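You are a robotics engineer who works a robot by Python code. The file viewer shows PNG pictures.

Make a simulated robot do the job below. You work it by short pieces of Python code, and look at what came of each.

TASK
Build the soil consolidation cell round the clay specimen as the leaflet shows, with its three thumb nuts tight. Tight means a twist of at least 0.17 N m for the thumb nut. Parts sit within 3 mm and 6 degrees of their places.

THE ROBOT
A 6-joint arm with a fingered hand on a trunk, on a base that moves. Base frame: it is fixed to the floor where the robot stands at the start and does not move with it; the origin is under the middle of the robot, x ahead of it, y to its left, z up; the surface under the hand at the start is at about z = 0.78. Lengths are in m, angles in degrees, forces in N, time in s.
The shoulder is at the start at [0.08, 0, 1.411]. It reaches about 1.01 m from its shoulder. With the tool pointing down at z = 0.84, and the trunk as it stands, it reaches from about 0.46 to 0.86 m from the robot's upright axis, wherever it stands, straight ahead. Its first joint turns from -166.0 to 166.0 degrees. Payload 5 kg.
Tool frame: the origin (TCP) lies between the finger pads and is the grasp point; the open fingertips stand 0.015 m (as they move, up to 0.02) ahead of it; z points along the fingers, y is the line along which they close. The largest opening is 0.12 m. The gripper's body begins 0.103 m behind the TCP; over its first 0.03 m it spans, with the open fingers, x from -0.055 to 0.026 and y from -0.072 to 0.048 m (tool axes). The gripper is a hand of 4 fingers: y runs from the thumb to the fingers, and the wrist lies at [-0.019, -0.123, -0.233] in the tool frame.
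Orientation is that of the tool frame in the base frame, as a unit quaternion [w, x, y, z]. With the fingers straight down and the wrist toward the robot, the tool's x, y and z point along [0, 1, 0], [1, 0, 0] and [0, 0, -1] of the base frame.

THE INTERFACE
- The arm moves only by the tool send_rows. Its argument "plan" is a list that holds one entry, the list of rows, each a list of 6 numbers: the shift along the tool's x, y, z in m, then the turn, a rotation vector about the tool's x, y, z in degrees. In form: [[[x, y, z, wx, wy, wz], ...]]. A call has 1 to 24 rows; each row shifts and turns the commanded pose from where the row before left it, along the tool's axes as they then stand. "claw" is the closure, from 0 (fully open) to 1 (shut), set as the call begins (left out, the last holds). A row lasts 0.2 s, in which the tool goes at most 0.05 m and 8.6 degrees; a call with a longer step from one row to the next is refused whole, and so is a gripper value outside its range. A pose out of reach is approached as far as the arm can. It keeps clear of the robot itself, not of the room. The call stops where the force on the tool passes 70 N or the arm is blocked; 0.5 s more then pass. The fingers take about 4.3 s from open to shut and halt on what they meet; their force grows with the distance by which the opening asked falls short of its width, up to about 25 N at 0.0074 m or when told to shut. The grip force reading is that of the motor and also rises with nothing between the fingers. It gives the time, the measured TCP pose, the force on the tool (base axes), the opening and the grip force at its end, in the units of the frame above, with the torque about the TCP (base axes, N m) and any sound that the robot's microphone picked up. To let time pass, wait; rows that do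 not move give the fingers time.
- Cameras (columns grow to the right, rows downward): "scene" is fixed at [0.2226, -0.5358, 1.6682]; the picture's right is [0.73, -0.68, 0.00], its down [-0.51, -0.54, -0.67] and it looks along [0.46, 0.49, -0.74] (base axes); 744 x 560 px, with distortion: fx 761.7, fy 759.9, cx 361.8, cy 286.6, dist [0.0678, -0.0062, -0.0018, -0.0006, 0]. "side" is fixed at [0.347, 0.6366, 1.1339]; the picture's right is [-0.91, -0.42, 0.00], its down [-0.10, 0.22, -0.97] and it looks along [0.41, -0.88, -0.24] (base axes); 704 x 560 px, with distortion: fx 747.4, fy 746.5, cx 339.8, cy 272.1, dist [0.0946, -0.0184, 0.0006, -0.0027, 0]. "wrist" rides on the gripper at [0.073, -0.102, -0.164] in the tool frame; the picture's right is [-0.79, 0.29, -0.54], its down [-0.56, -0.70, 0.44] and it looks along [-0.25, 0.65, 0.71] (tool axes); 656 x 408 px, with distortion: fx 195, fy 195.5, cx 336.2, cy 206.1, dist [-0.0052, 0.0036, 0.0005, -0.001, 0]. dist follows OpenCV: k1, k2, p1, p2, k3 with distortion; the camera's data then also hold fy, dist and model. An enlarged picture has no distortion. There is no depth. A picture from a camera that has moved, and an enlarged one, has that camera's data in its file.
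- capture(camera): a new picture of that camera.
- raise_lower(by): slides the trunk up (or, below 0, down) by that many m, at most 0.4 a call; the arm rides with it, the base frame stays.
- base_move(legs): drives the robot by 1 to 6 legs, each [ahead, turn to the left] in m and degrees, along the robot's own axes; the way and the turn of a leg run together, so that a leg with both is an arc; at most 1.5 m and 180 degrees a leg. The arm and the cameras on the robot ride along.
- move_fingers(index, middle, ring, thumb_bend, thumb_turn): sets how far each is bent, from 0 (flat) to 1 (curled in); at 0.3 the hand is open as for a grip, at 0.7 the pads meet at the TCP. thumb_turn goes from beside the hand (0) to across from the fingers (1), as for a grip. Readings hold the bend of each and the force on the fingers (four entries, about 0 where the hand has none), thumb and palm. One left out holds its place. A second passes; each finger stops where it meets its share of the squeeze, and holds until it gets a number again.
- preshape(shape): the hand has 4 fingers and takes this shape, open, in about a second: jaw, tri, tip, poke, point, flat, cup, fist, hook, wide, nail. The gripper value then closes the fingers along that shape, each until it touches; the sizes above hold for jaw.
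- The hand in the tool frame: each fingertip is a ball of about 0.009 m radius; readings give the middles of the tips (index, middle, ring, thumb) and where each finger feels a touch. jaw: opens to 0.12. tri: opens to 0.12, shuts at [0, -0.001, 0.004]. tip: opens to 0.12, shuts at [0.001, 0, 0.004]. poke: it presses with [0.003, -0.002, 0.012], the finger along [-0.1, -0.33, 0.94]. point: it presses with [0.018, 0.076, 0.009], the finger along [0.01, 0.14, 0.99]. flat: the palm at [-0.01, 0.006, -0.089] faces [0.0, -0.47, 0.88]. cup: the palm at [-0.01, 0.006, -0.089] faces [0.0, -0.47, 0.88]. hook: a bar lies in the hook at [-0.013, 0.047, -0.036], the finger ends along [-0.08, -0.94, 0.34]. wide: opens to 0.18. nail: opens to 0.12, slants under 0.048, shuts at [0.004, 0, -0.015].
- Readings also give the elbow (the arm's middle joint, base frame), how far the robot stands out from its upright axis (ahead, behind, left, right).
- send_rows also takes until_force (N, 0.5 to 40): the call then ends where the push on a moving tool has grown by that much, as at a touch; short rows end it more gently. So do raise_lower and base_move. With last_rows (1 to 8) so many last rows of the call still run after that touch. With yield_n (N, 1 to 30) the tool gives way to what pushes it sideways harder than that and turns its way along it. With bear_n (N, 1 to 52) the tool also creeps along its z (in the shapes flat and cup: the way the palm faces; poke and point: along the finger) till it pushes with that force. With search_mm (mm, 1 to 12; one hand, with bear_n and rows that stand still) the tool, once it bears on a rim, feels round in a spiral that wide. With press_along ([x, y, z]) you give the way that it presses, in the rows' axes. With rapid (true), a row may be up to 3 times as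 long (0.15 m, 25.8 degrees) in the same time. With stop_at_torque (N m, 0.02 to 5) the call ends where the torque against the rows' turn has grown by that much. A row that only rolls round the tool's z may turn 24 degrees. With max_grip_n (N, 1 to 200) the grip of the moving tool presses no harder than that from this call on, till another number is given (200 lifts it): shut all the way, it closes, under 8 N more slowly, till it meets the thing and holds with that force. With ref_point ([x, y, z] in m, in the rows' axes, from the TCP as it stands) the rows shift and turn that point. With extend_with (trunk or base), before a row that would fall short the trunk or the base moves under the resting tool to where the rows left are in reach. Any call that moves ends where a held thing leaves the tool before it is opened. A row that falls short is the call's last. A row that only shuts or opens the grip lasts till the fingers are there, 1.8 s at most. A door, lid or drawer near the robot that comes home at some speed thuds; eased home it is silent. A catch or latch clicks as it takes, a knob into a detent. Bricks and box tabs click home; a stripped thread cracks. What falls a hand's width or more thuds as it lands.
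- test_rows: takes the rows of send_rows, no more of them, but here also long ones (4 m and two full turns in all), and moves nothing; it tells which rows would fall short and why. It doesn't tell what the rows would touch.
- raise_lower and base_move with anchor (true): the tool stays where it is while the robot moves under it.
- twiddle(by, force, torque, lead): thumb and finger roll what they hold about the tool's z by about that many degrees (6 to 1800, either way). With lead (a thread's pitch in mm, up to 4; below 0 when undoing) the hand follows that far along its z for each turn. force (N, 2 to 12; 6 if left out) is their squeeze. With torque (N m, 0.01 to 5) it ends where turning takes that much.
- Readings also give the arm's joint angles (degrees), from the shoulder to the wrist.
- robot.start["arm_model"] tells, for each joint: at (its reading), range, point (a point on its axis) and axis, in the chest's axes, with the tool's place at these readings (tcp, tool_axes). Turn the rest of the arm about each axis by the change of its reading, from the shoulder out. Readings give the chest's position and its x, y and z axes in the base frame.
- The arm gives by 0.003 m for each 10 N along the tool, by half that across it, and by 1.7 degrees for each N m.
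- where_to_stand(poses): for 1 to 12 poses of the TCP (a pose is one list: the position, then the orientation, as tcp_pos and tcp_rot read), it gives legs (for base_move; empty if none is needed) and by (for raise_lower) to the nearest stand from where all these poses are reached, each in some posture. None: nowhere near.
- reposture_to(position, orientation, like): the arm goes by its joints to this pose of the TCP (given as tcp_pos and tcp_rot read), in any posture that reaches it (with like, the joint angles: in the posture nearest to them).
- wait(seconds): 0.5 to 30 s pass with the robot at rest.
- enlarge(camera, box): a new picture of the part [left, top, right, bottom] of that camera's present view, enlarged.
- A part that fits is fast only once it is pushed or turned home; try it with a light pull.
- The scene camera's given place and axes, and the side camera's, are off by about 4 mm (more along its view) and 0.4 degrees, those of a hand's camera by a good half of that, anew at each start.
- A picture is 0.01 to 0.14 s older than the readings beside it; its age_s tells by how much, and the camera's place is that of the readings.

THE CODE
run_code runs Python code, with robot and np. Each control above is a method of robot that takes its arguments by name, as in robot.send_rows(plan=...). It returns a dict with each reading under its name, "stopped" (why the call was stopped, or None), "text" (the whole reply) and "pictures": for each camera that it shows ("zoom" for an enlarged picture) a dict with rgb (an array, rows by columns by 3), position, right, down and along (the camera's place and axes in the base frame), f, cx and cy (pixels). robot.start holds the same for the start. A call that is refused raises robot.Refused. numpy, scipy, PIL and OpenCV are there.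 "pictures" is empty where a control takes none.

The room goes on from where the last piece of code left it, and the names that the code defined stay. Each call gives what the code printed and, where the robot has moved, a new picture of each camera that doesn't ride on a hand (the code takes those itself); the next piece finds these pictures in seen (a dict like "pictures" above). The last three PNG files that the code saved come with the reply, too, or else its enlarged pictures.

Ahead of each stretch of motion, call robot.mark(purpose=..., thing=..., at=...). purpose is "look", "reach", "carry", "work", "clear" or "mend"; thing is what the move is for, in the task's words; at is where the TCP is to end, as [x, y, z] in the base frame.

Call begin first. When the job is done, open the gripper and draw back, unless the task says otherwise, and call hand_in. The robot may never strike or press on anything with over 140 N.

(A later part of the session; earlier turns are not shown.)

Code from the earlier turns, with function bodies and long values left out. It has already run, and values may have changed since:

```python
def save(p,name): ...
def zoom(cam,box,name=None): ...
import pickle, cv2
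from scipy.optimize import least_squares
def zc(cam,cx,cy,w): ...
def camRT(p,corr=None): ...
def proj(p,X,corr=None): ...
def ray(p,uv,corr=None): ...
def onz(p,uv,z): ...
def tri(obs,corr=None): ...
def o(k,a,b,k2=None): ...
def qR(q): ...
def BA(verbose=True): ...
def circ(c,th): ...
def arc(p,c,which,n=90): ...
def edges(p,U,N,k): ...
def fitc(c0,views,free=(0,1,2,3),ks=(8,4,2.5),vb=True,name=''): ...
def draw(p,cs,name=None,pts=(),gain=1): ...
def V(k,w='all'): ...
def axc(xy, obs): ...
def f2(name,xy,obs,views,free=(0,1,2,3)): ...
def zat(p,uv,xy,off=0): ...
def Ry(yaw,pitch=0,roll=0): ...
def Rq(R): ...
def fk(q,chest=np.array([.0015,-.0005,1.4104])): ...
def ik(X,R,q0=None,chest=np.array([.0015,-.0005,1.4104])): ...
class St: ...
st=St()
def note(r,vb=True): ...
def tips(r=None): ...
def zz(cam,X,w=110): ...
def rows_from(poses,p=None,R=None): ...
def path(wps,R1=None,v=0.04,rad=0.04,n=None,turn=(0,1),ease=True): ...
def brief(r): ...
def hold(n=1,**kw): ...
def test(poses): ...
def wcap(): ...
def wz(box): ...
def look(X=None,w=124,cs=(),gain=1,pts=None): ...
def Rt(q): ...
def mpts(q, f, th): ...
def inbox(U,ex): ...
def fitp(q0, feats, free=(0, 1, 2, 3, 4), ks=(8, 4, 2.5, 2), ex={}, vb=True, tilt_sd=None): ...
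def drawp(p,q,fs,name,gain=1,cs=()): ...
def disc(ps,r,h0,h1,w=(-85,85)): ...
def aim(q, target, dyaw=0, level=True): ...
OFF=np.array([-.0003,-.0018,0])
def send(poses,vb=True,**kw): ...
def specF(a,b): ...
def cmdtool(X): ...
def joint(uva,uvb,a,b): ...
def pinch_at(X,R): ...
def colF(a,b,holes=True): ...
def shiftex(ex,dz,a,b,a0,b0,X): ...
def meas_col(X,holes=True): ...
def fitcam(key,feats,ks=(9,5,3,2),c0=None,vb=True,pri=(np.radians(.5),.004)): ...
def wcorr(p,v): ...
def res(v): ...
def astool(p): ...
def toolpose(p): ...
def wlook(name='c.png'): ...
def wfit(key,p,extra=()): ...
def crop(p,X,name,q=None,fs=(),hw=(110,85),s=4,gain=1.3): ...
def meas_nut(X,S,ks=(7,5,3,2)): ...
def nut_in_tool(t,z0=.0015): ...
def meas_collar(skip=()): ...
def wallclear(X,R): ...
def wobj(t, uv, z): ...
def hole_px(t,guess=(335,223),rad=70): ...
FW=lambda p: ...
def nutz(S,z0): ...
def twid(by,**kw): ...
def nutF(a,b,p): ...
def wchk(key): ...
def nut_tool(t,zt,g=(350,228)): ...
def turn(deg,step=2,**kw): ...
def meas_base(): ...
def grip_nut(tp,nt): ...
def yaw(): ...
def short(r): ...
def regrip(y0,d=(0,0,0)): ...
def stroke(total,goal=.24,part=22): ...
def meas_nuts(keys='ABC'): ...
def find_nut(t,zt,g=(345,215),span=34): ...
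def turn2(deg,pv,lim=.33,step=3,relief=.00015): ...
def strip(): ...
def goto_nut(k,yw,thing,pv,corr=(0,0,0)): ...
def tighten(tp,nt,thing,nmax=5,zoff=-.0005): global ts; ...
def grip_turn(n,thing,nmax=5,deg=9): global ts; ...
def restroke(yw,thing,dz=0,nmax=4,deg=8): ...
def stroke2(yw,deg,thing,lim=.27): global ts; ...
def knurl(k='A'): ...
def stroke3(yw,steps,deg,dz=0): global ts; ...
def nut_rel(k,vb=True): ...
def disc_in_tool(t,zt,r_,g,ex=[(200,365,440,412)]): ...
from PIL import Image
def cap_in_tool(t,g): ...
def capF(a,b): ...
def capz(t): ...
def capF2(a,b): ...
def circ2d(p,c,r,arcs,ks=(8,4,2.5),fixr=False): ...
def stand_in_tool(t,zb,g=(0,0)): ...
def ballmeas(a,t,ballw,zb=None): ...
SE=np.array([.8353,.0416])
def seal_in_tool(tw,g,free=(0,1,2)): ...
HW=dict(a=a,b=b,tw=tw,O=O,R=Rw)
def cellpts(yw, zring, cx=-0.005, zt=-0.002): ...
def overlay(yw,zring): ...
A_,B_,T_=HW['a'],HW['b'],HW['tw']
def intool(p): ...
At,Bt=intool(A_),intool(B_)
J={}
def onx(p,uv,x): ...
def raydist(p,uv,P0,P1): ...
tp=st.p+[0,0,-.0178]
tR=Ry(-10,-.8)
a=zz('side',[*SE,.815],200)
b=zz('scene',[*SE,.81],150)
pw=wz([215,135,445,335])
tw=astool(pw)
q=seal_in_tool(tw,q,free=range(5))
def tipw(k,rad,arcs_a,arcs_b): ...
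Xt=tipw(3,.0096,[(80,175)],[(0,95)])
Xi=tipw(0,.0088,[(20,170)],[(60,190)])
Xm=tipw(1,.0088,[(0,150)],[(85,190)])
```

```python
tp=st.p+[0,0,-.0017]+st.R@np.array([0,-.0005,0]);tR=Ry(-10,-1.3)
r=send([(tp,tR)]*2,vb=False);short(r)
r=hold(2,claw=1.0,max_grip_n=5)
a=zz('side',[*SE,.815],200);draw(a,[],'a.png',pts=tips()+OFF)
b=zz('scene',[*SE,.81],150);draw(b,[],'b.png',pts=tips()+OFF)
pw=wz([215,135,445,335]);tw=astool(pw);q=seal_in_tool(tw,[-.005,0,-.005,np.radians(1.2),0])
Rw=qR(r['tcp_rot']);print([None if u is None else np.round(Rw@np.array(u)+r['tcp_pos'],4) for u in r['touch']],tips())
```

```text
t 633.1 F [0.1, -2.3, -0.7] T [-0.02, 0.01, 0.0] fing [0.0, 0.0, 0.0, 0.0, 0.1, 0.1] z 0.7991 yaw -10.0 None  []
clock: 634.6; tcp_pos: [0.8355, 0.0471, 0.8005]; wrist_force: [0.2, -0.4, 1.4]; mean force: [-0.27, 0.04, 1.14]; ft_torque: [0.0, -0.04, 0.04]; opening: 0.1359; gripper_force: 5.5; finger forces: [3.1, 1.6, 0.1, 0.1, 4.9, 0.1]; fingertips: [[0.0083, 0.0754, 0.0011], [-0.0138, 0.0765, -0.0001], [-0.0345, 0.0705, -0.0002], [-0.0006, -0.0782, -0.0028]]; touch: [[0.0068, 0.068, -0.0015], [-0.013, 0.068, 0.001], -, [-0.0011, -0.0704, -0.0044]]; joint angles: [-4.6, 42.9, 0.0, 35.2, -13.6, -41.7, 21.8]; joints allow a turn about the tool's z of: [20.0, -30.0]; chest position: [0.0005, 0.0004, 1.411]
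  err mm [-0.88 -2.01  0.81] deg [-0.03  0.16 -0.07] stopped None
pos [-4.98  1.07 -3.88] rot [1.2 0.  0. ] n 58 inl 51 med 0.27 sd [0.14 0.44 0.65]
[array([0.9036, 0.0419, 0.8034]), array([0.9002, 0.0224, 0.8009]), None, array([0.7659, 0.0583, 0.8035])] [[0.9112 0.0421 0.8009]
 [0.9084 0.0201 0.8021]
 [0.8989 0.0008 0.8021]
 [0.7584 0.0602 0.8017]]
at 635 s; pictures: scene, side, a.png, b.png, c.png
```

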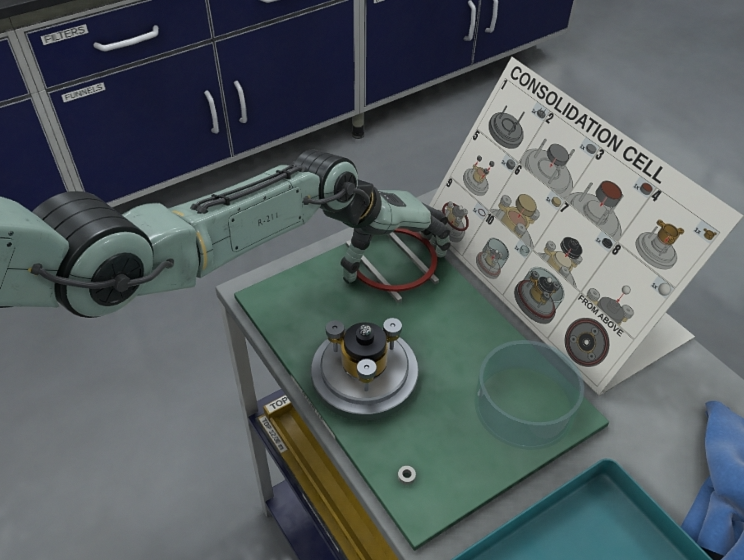

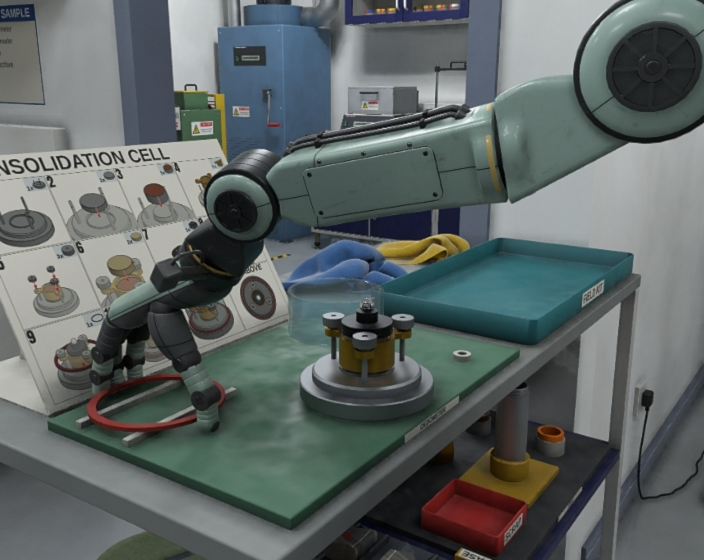

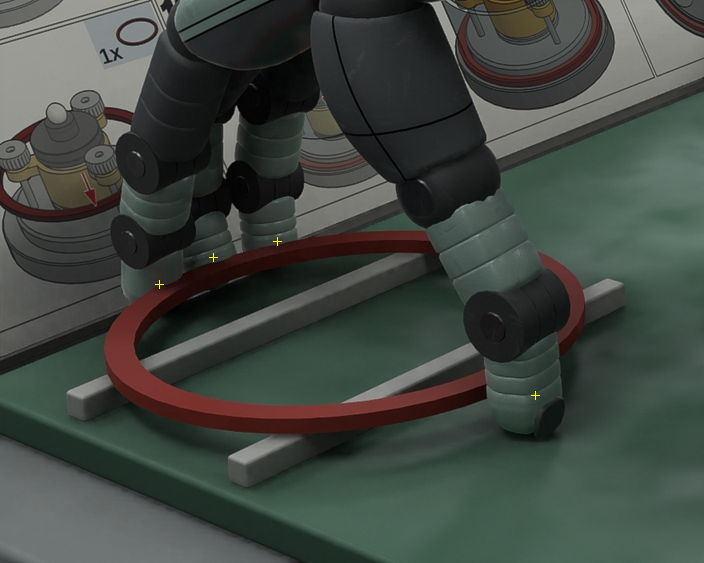

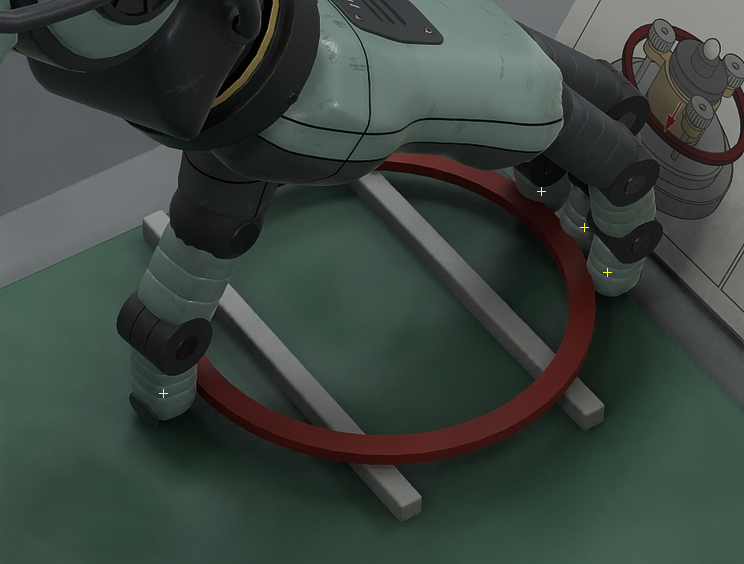

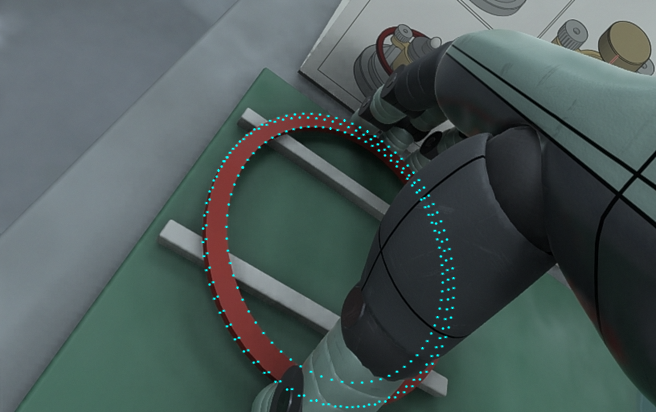

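```python
BC=np.array([.65105,-.0885])
robot.mark(purpose='carry',thing='seal ring',at=[.654,-.082,.821])
r=send(path([st.p+[0,0,.009]],n=4))
def sealF(a,b):
    F=[]
    for p_ in (a,b): F+=[(p_,(0,0,.004,.0699),(-180,180)),(p_,(0,0,.004,.0617),(-180,180)),(p_,(0,0,0,.0699),(-80,80)),(p_,(0,0,0,.0617),(110,250))]
    return F
sw=[(0,0,.004,.0699),(0,0,.004,.0617)]
def red_init(ps,q0):
    # rough pose from red pixels: their rays should pass near the ring's centre line
    D=[]
    for p_ in ps:
        I=p_['rgb'].astype(float);m=(I[...,0]>1.55*I[...,1])&(I[...,0]>1.55*I[...,2])&(I[...,0]>35)&(abs(I[...,1]-I[...,2])<.25*I[...,1]+4)
        U=proj(p_,mpts(np.r_[q0,np.zeros(6)][:6],(0,0,.002,.0658),np.linspace(0,2*np.pi,200)));k=np.zeros(m.shape,np.uint8);cv2.polylines(k,[U.astype(np.int32)],True,1,70)
        v,u=np.nonzero(m&(k>0));i=np.random.default_rng(0).choice(len(u),min(500,len(u)),replace=False)
        D+=[ray(p_,(u[j],v[j])) for j in i]
    C=np.array([d[0] for d in D]);d=np.array([d[1] for d in D]);th=np.linspace(0,2*np.pi,360)
    def res(v):
        X=mpts(np.r_[v,0],(0,0,.002,.0658),th);return np.linalg.norm(np.cross(X[None]-C[:,None],d[:,None]),axis=-1).min(1)*1000
    return least_squares(res,np.r_[q0,np.zeros(5)][:5],loss='cauchy',f_scale=4,x_scale=[1e-3]*3+[.02]*2,diff_step=None).x
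a=zz('side',[*SE,.82],200);b=zz('scene',[*SE,.815],150)
q0=red_init([a,b],[*SE,.809]);print(q0)
qe=fitp(q0,sealF(a,b),ks=(5,3,2))
drawp(a,qe,sw,'a.png');drawp(b,qe,sw,'b.png')
pw=wz([215,135,445,335]);tw=astool(pw);q=seal_in_tool(tw,[-.005,0,-.004,np.radians(1.6),0]);tw0=tw
print(tips())
```

```text
clock: 635.8; tcp_pos: [0.8358, 0.0465, 0.8082]; wrist_force: [0.8, 0.0, 0.4]; ft_torque: [-0.03, 0.02, 0.03]; opening: 0.1353; gripper_force: 5.0; finger forces: [3.1, 1.5, 0.0, 0.0, 4.7, 0.0]; fingertips: [[0.0083, 0.0754, 0.0011], [-0.0143, 0.0752, 0.0006], [-0.0345, 0.0705, -0.0002], [-0.0006, -0.0782, -0.0028]]; touch: [[0.007, 0.0668, -0.0017], [-0.0129, 0.0671, 0.0013], -, [-0.0015, -0.0703, -0.0048]]; joint angles: [-4.5, 41.8, 0.0, 38.8, -13.0, -44.2, 21.0]; joints allow a turn about the tool's z of: [20.0, -30.0]; chest position: [0.0008, 0.0006, 1.411]
  err mm [-0.58 -2.61 -0.49] deg [-0.03  0.16 -0.07] stopped None
[ 0.8352  0.0413  0.8082 -0.0335  0.0164]
pos [835.07  41.54 808.05] rot [-1.9   1.21  0.  ] n 391 inl 273 med 0.53 sd [0.08 0.07 0.06 0.06 0.06]
pos [-4.63  0.24 -2.93] rot [1.6 0.  0. ] n 53 inl 47 med 0.27 sd [0.14 0.39 0.66]
[[0.9115 0.0415 0.8086]
 [0.9073 0.0193 0.8091]
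 [0.8992 0.0002 0.8098]
 [0.7587 0.0596 0.8094]]
at 636 s; pictures: scene, side, a.png, b.png, c.png
```

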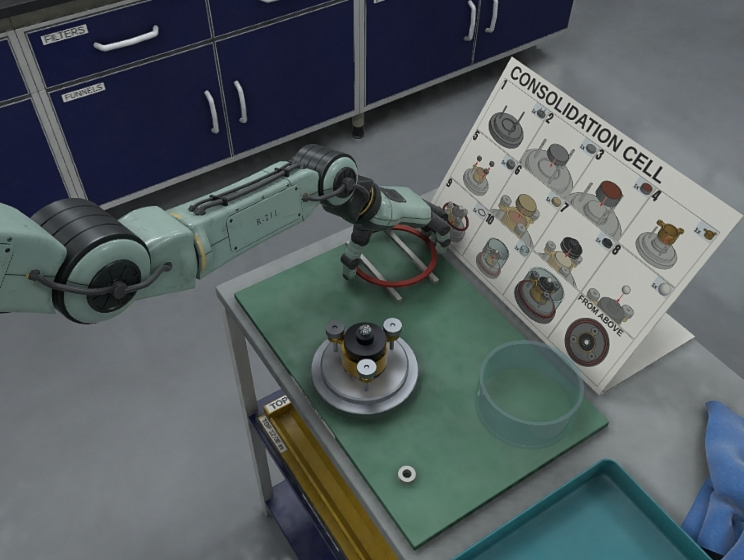

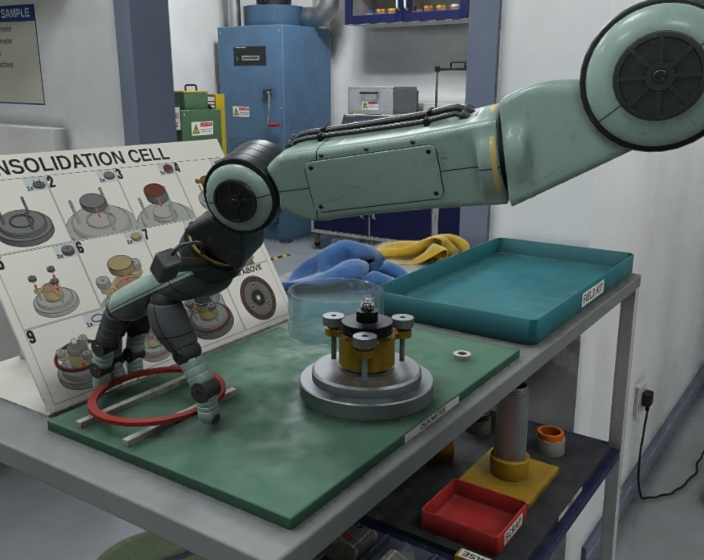

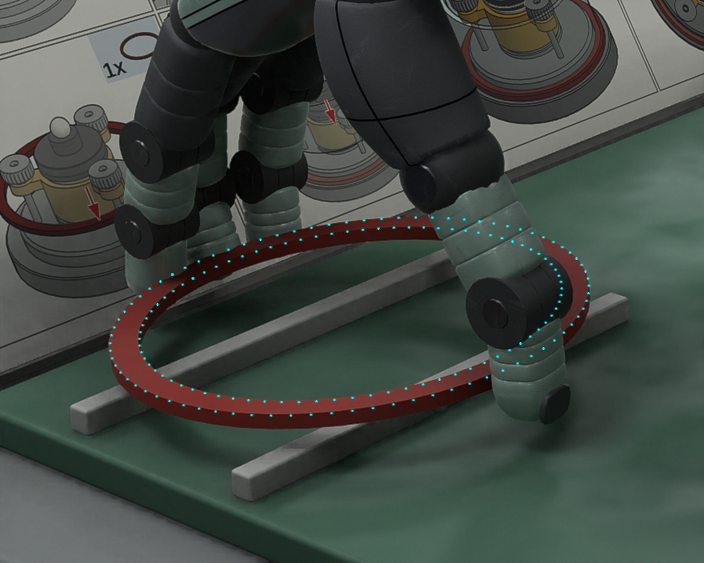

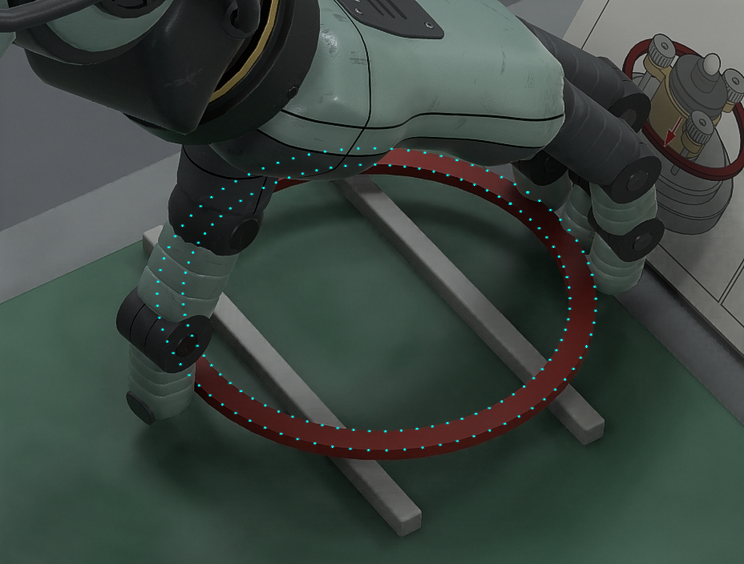

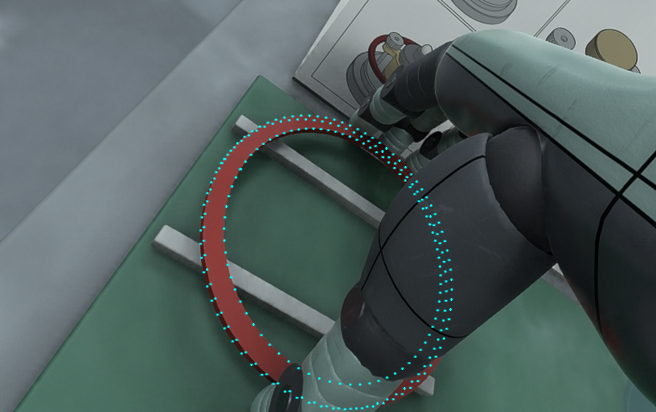

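```python
r=note(robot.wait(seconds=1.5),False);print(r['clock'],r['opening'],r['gripper_force'],r['finger forces'],r['mean force'],r['tcp_pos'],r.get('touch'))
a=zz('side',[*SE,.82],200);b=zz('scene',[*SE,.815],150)
qe2=fitp(qe,sealF(a,b),ks=(5,3,2))
pw=wz([215,135,445,335]);tw=astool(pw);q=seal_in_tool(tw,[-.005,0,-.004,np.radians(1.6),0])
drawp(a,qe,sw,'a.png')
tp,tR=aim(qe2,[*BC,.885],dyaw=-18)
zt=.925+(st.p[2]-qe2[2])
PP=path([[*st.p[:2],zt],[*tp[:2],zt],tp],tR,rad=[.055,.025],v=.03,turn=(.15,.85));print(len(PP),tp);test(PP)
# clearance of the ring and fingertips over the cell along the way
off=st.R.T@(qe2[:3]-st.p)
for X,R_ in PP:
    c=X+R_@off;print(np.round(c,3),'gap to cell axis',round(np.linalg.norm(c[:2]-BC)-.09,3))
```

```text
637.3 0.1363 5.3 [2.7, 1.7, 0.1, 0.0, 4.5, 0.0] [-0.11, 0.07, -0.04] [0.8358, 0.0465, 0.8082] [[0.008, 0.0673, -0.0017], [-0.0124, 0.0676, 0.0005], None, [-0.0009, -0.0705, -0.0053]]
pos [834.58  41.48 808.54] rot [0.06 1.14 0.  ] n 384 inl 269 med 0.5 sd [0.08 0.07 0.06 0.06 0.05]
pos [-4.91  0.11 -4.09] rot [1.6 0.  0. ] n 55 inl 52 med 0.3 sd [0.15 0.47 0.81]
15 [ 0.6551 -0.0818  0.8852]
every row is in reach
fingertips at the last pose, as now bent (base frame): [[0.724, -0.111, 0.888], [0.715, -0.131, 0.887], [0.701, -0.148, 0.889], [0.586, -0.046, 0.885]]
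[0.835 0.041 0.815] gap to cell axis 0.135
[0.835 0.041 0.833] gap to cell axis 0.135
[0.835 0.041 0.861] gap to cell axis 0.135
[0.833 0.04  0.889] gap to cell axis 0.133
[0.821 0.032 0.913] gap to cell axis 0.119
[0.8   0.017 0.924] gap to cell axis 0.093
[0.777 0.001 0.925] gap to cell axis 0.064
[ 0.754 -0.016  0.925] gap to cell axis 0.036
[ 0.73  -0.032  0.925] gap to cell axis 0.007
[ 0.707 -0.049  0.925] gap to cell axis -0.021
[ 0.684 -0.065  0.925] gap to cell axis -0.05
[ 0.661 -0.081  0.923] gap to cell axis -0.078
[ 0.651 -0.088  0.904] gap to cell axis -0.09
[ 0.651 -0.088  0.89 ] gap to cell axis -0.09
[ 0.651 -0.088  0.885] gap to cell axis -0.09
at 637 s; pictures: scene, side, c.png, a.png
```

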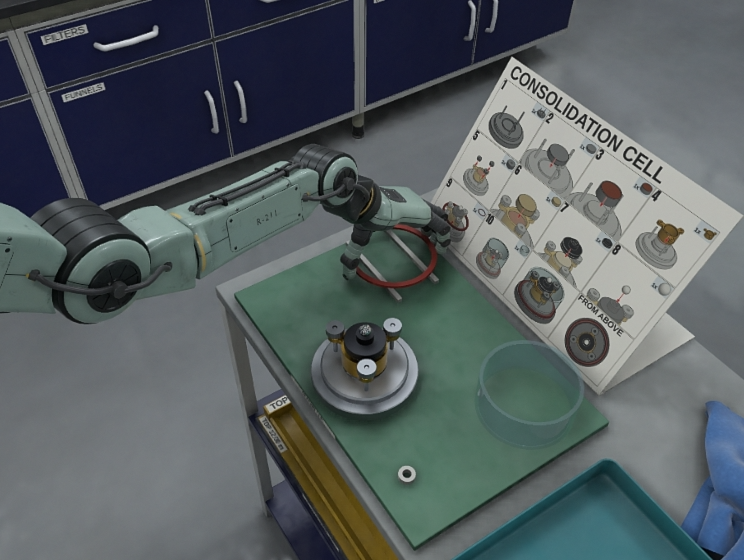

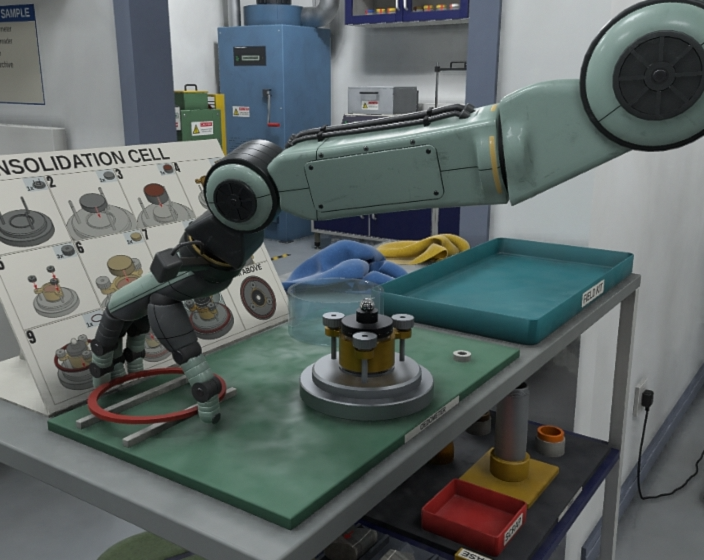

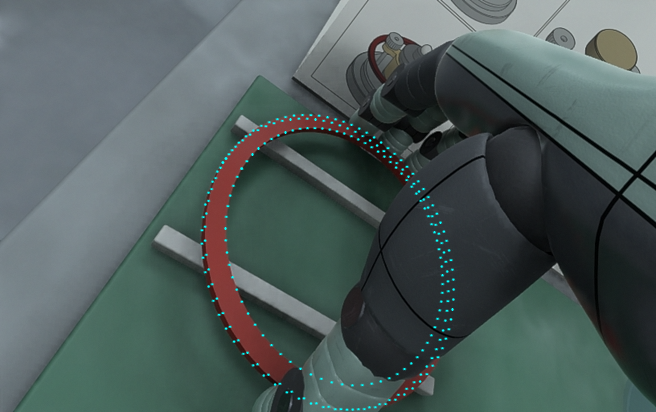

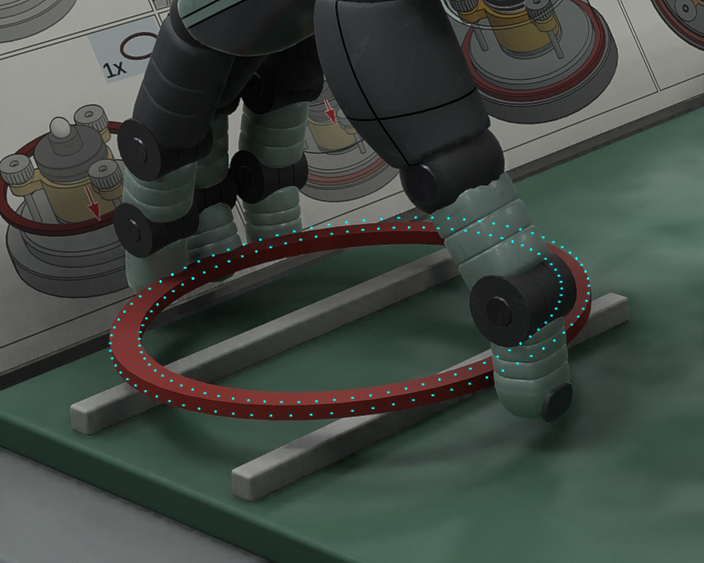

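```python
for i in range(2):
    r=note(robot.wait(seconds=1),False);print(r['clock'],r['opening'],r['gripper_force'],r['finger forces'],r['fingertips'],r.get('touch'))
    a=zz('side',[*SE,.82],200);b=zz('scene',[*SE,.815],150)
    qe3=fitp(red_init([a,b],qe2[:5]),sealF(a,b),ks=(5,3,2))
drawp(a,qe2,sw,'a.png');drawp(b,qe2,sw,'b.png')
c=zz('scene',tips()[1],60);draw(c,[],'c.png',gain=1.5)
```

```text
638.3 0.1356 5.0 [1.8, 1.9, 0.0, 0.0, 3.8, 0.1] [[0.0074, 0.0747, 0.0], [-0.0143, 0.0752, 0.0006], [-0.0345, 0.0705, -0.0002], [0.0006, -0.0787, -0.0031]] [[0.0059, 0.0669, -0.0019], [-0.0137, 0.0679, 0.0007], None, [-0.0007, -0.0702, -0.004]]
pos [834.77  41.32 808.48] rot [-0.41  1.35  0.  ] n 383 inl 281 med 0.5 sd [0.08 0.07 0.06 0.06 0.05]
639.3 0.1356 5.6 [1.9, 1.8, 0.0, 0.0, 3.8, 0.0] [[0.0074, 0.0747, 0.0], [-0.0143, 0.0752, 0.0006], [-0.0345, 0.0705, -0.0002], [0.0006, -0.0787, -0.0031]] [[0.0053, 0.0678, -0.0024], [-0.0127, 0.0678, 0.0021], None, [-0.0017, -0.0699, -0.0055]]
pos [834.78  41.3  808.49] rot [-0.43  1.35  0.  ] n 389 inl 277 med 0.5 sd [0.08 0.07 0.06 0.06 0.05]
at 639 s; pictures: scene, side, a.png, b.png, c.png
```

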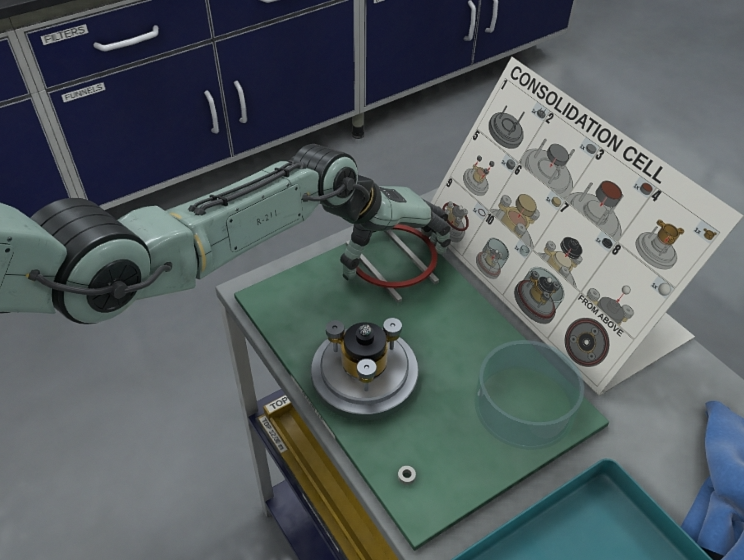

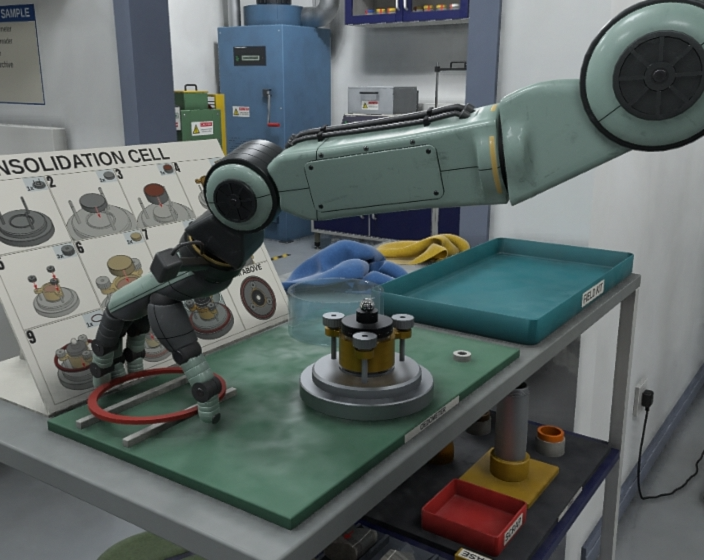

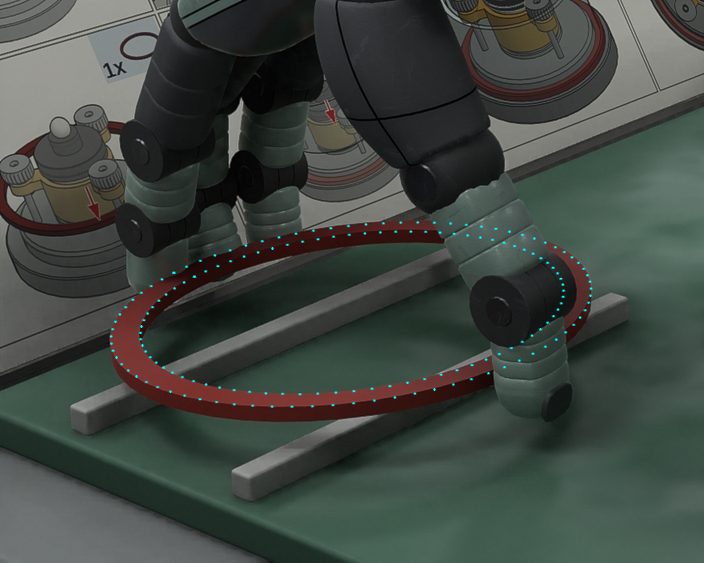

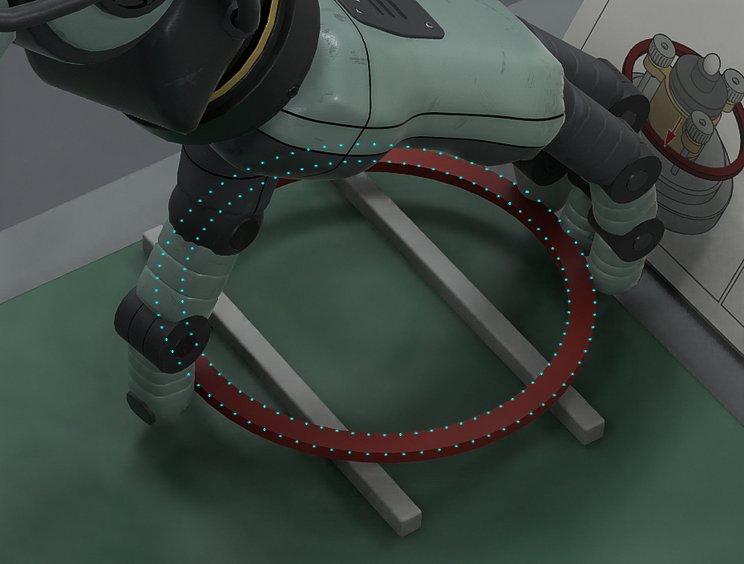

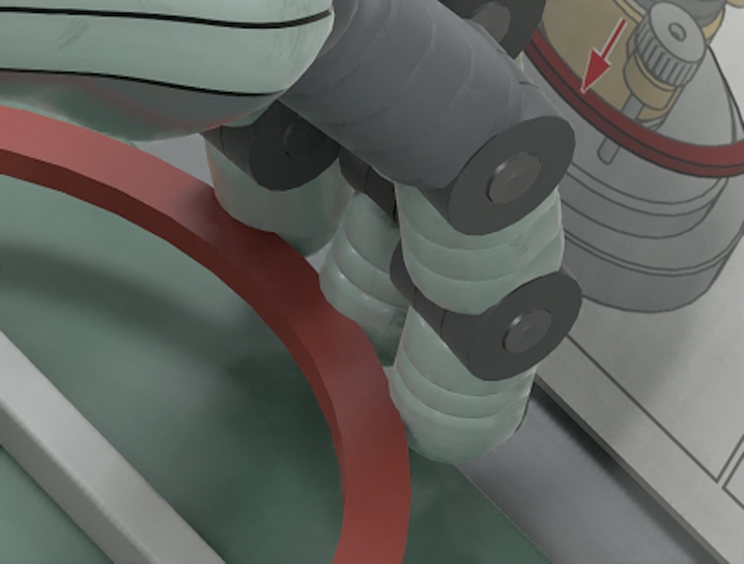

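```python
tp,tR=aim(qe3,[*BC,.884],dyaw=-18)
zt=.927+(st.p[2]-qe3[2])
r=send(path([[*st.p[:2],zt],[*tp[:2],zt],tp],tR,rad=[.055,.025],v=.03,turn=(.15,.85)))
a=zz('side',[*BC,.88],210);b=zz('scene',[*BC,.865],180)
qe4=fitp(red_init([a,b],[*BC,.884]),sealF(a,b),ks=(5,3,2))
drawp(a,qe4,sw,'a.png');drawp(b,qe4,sw,'b.png')
pw=wz([215,135,445,335]);draw(astool(pw),[],'c.png');
```

```text
clock: 642.7; tcp_pos: [0.6559, -0.0836, 0.8843]; wrist_force: [-0.3, 0.3, -0.3]; ft_torque: [0.01, -0.03, 0.01]; opening: 0.1356; gripper_force: 4.0; finger forces: [1.9, 1.9, 0.1, 0.0, 3.8, 0.0]; fingertips: [[0.0074, 0.0747, 0.0], [-0.0143, 0.0752, 0.0006], [-0.0345, 0.0705, -0.0002], [0.0006, -0.0787, -0.0031]]; touch: [[0.0057, 0.067, -0.0024], [-0.0129, 0.0682, 0.0012], -, [-0.0009, -0.0704, -0.0053]]; joint angles: [5.3, 11.7, 0.0, 100.4, -14.1, -75.2, 22.1]; joints allow a turn about the tool's z of: [90.0, -180.0]; chest position: [0.0007, 0.0004, 1.411]
  err mm [ 0.92 -2.03 -0.  ] deg [0.19 0.17 0.02] stopped None
pos [652.29 -87.87 884.6 ] rot [ 0.13 -0.13  0.  ] n 351 inl 248 med 0.5 sd [0.07 0.07 0.06 0.06 0.08]
at 643 s; pictures: scene, side, a.png, b.png, c.png
```

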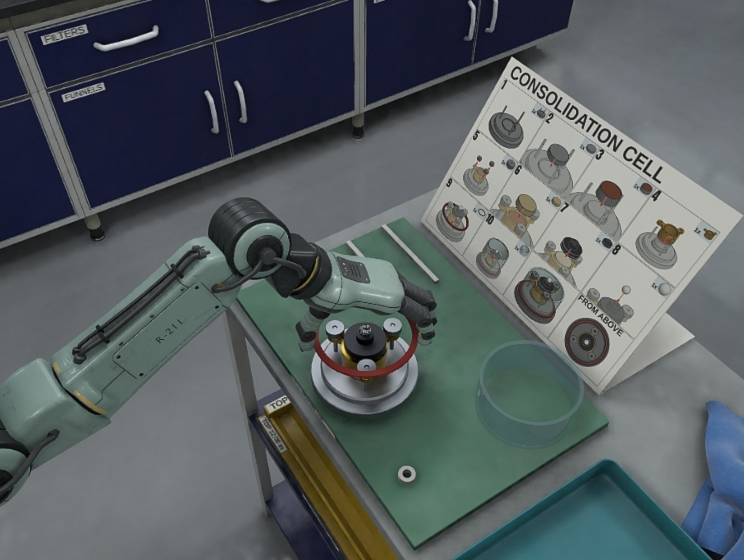

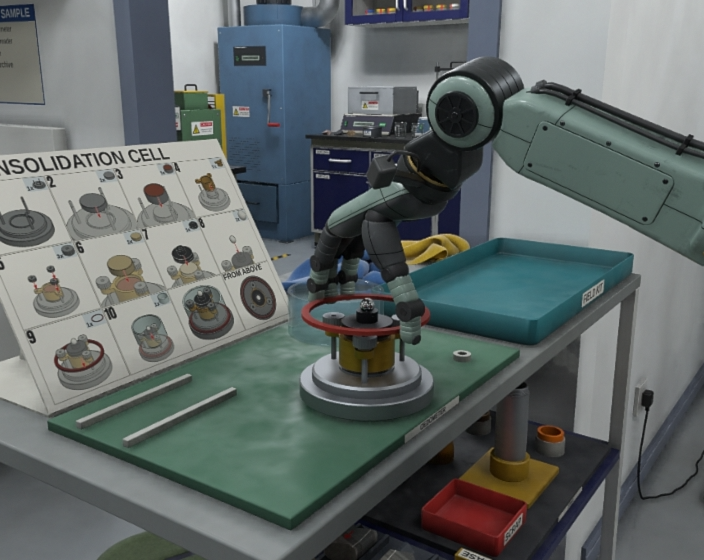

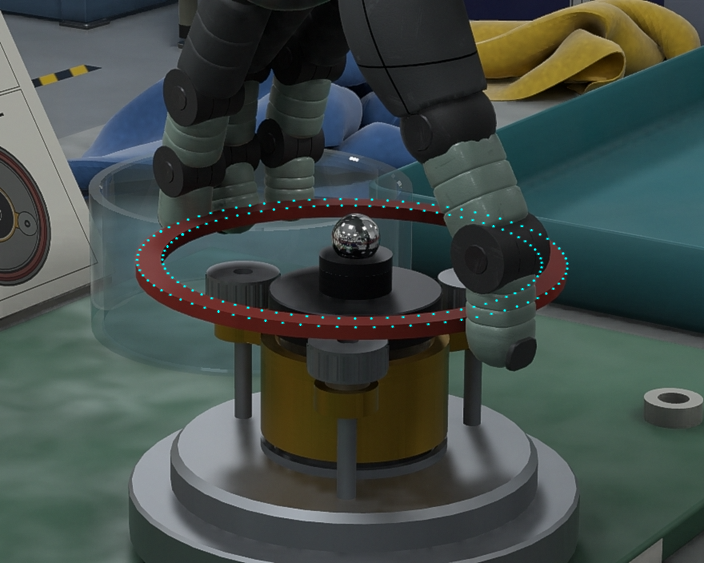

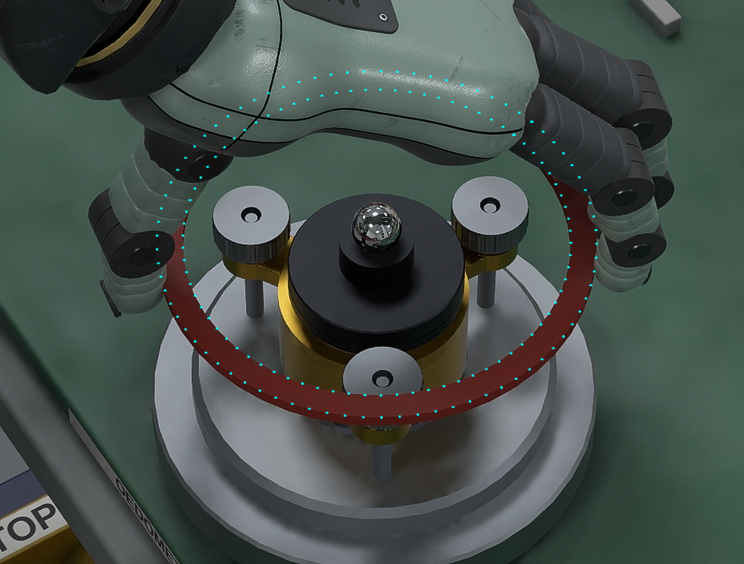

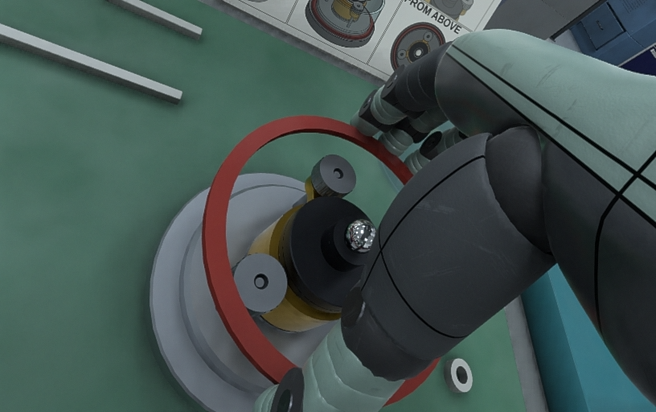

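```python
p1=st.p+np.array([*(.85*(BC-qe4[:2])),-.006]); tp=np.array([*p1[:2],st.p[2]+.830-qe4[2]])
r=send(path([p1,tp],v=.005,rad=.003,ease=False),until_force=2.5)
a=zz('side',[*BC,.865],210);b=zz('scene',[*BC,.84],170)
qe5=fitp(red_init([a,b],[*BC,qe4[2]+r['tcp_pos'][2]-.8843]),sealF(a,b),ks=(5,3,2))
qb=fitp([*BC,.8107],[(p_,f_,(-75,75)) for p_ in (a,b) for f_ in [(0,0,0,.075),(0,0,.0013,.0738)]]+[(a,(-.015,0,.075),'L'),(a,(-.015,0,.075),'R')],free=(0,1),ks=(3,2))
drawp(a,qe5,sw,'a.png',gain=1.3);drawp(b,qe5,sw,'b.png')
pw=wz([215,135,445,335]);draw(astool(pw),[],'c.png',gain=1.3);
```

```text
clock: 645.6; tcp_pos: [0.6535, -0.0836, 0.8335]; wrist_force: [1.5, -1.0, 0.6]; ft_torque: [0.01, 0.05, -0.03]; opening: 0.1357; gripper_force: 5.4; finger forces: [3.1, 2.1, 0.0, 0.0, 3.5, 0.0]; fingertips: [[0.0074, 0.0747, 0.0], [-0.0143, 0.0752, 0.0006], [-0.0345, 0.0705, -0.0002], [0.0006, -0.0787, -0.0031]]; touch: [[0.011, 0.055, -0.0393], [-0.0133, 0.0682, 0.0011], -, [-0.0015, -0.0704, -0.005]]; joint angles: [5.4, 10.1, 0.0, 93.9, -14.7, -67.4, 24.2]; joints allow a turn about the tool's z of: [130.0, -150.0]; chest position: [0.0008, 0.0004, 1.411]; stopped in row 11: the force on the tool changed by as much as was asked; the commanded pose now lies on the row's line, as far along as the tool got
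  err mm [-0.43 -1.5   0.  ] deg [ 0.19  0.17 -0.08] stopped stopped in row 11: the force on the tool changed by as much as was asked; the commanded pose now lies on the row's line, as far along as the tool got
pos [651.01 -89.25 833.34] rot [ 0.41 -0.33  0.  ] n 343 inl 227 med 0.51 sd [0.07 0.07 0.07 0.08 0.08]
pos [651.07 -88.46 810.7 ] rot [0. 0. 0.] n 260 inl 257 med 0.25 sd [0.05 0.05]
at 646 s; pictures: scene, side, a.png, b.png, c.png
```

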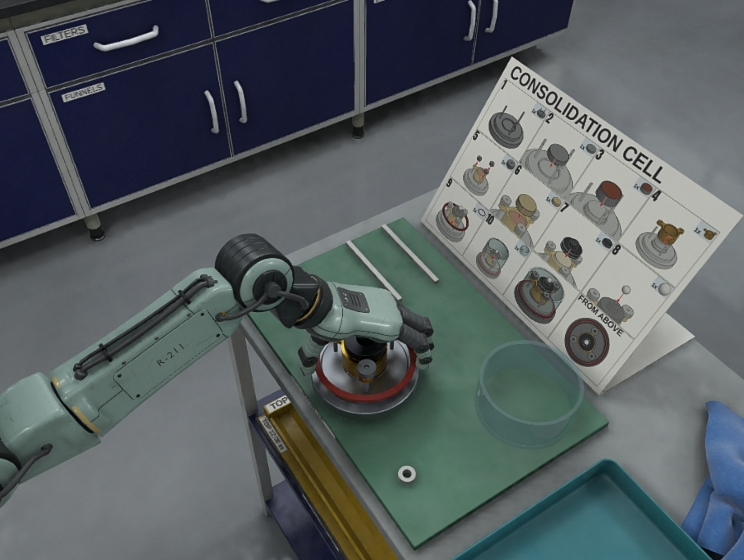

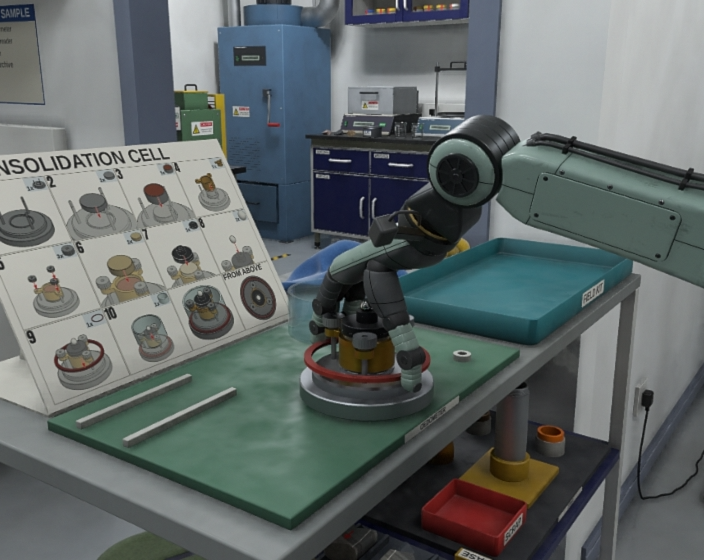

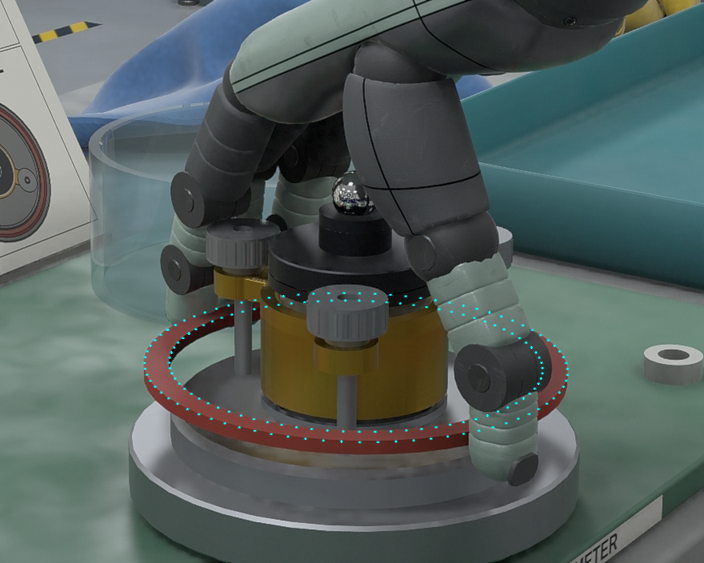

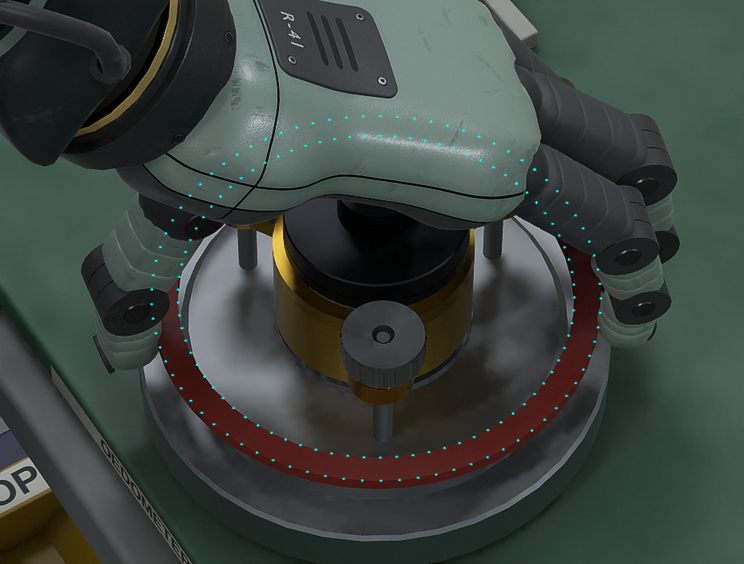

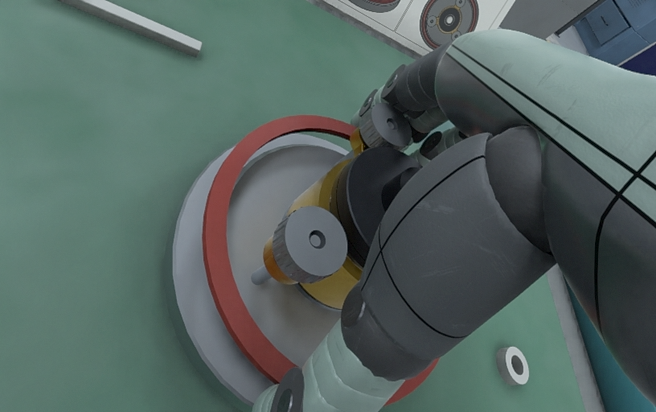

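```python
st.p[:2]=tp[:2]
r=send([(st.p+[.0005,.0004,.0003],st.R)]*2)
a=zz('side',[*BC,.845],190);b=zz('scene',[*BC,.83],150)
qe6=fitp(qe5,sealF(a,b),ks=(6,3,2))
qb=fitp([*BC,.8107],[(p_,f_,(-75,75)) for p_ in (a,b) for f_ in [(0,0,0,.075),(0,0,.0013,.0738)]]+[(a,(-.015,0,.075),'L'),(a,(-.015,0,.075),'R')],free=(0,1),ks=(3,2))
drawp(a,qe6,sw,'a.png',gain=1.3);drawp(b,qe6,sw,'b.png')
```

```text
clock: 646.1; tcp_pos: [0.6542, -0.0829, 0.8354]; wrist_force: [1.1, -1.9, -0.7]; ft_torque: [0.06, 0.04, -0.11]; opening: 0.1357; gripper_force: 4.8; finger forces: [3.4, 2.0, 0.1, 0.1, 3.5, 0.0]; fingertips: [[0.0074, 0.0747, 0.0], [-0.0143, 0.0752, 0.0006], [-0.0345, 0.0705, -0.0002], [0.0006, -0.0787, -0.0031]]; touch: [[0.0114, 0.0561, -0.0393], [-0.0134, 0.0684, 0.0009], -, [-0.0015, -0.0702, -0.0051]]; joint angles: [5.3, 10.2, 0.0, 94.0, -14.7, -67.7, 24.3]; joints allow a turn about the tool's z of: [130.0, -150.0]; chest position: [0.0009, 0.0002, 1.411]
  err mm [-0.23 -1.2   1.6 ] deg [ 0.35  0.13 -0.08] stopped None
pos [650.82 -88.23 834.2 ] rot [ 0.51 -0.2   0.  ] n 337 inl 242 med 0.5 sd [0.06 0.06 0.05 0.06 0.07]
pos [651.09 -88.47 810.7 ] rot [0. 0. 0.] n 265 inl 262 med 0.25 sd [0.04 0.04]
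at 646 s; pictures: scene, side, a.png, b.png
```

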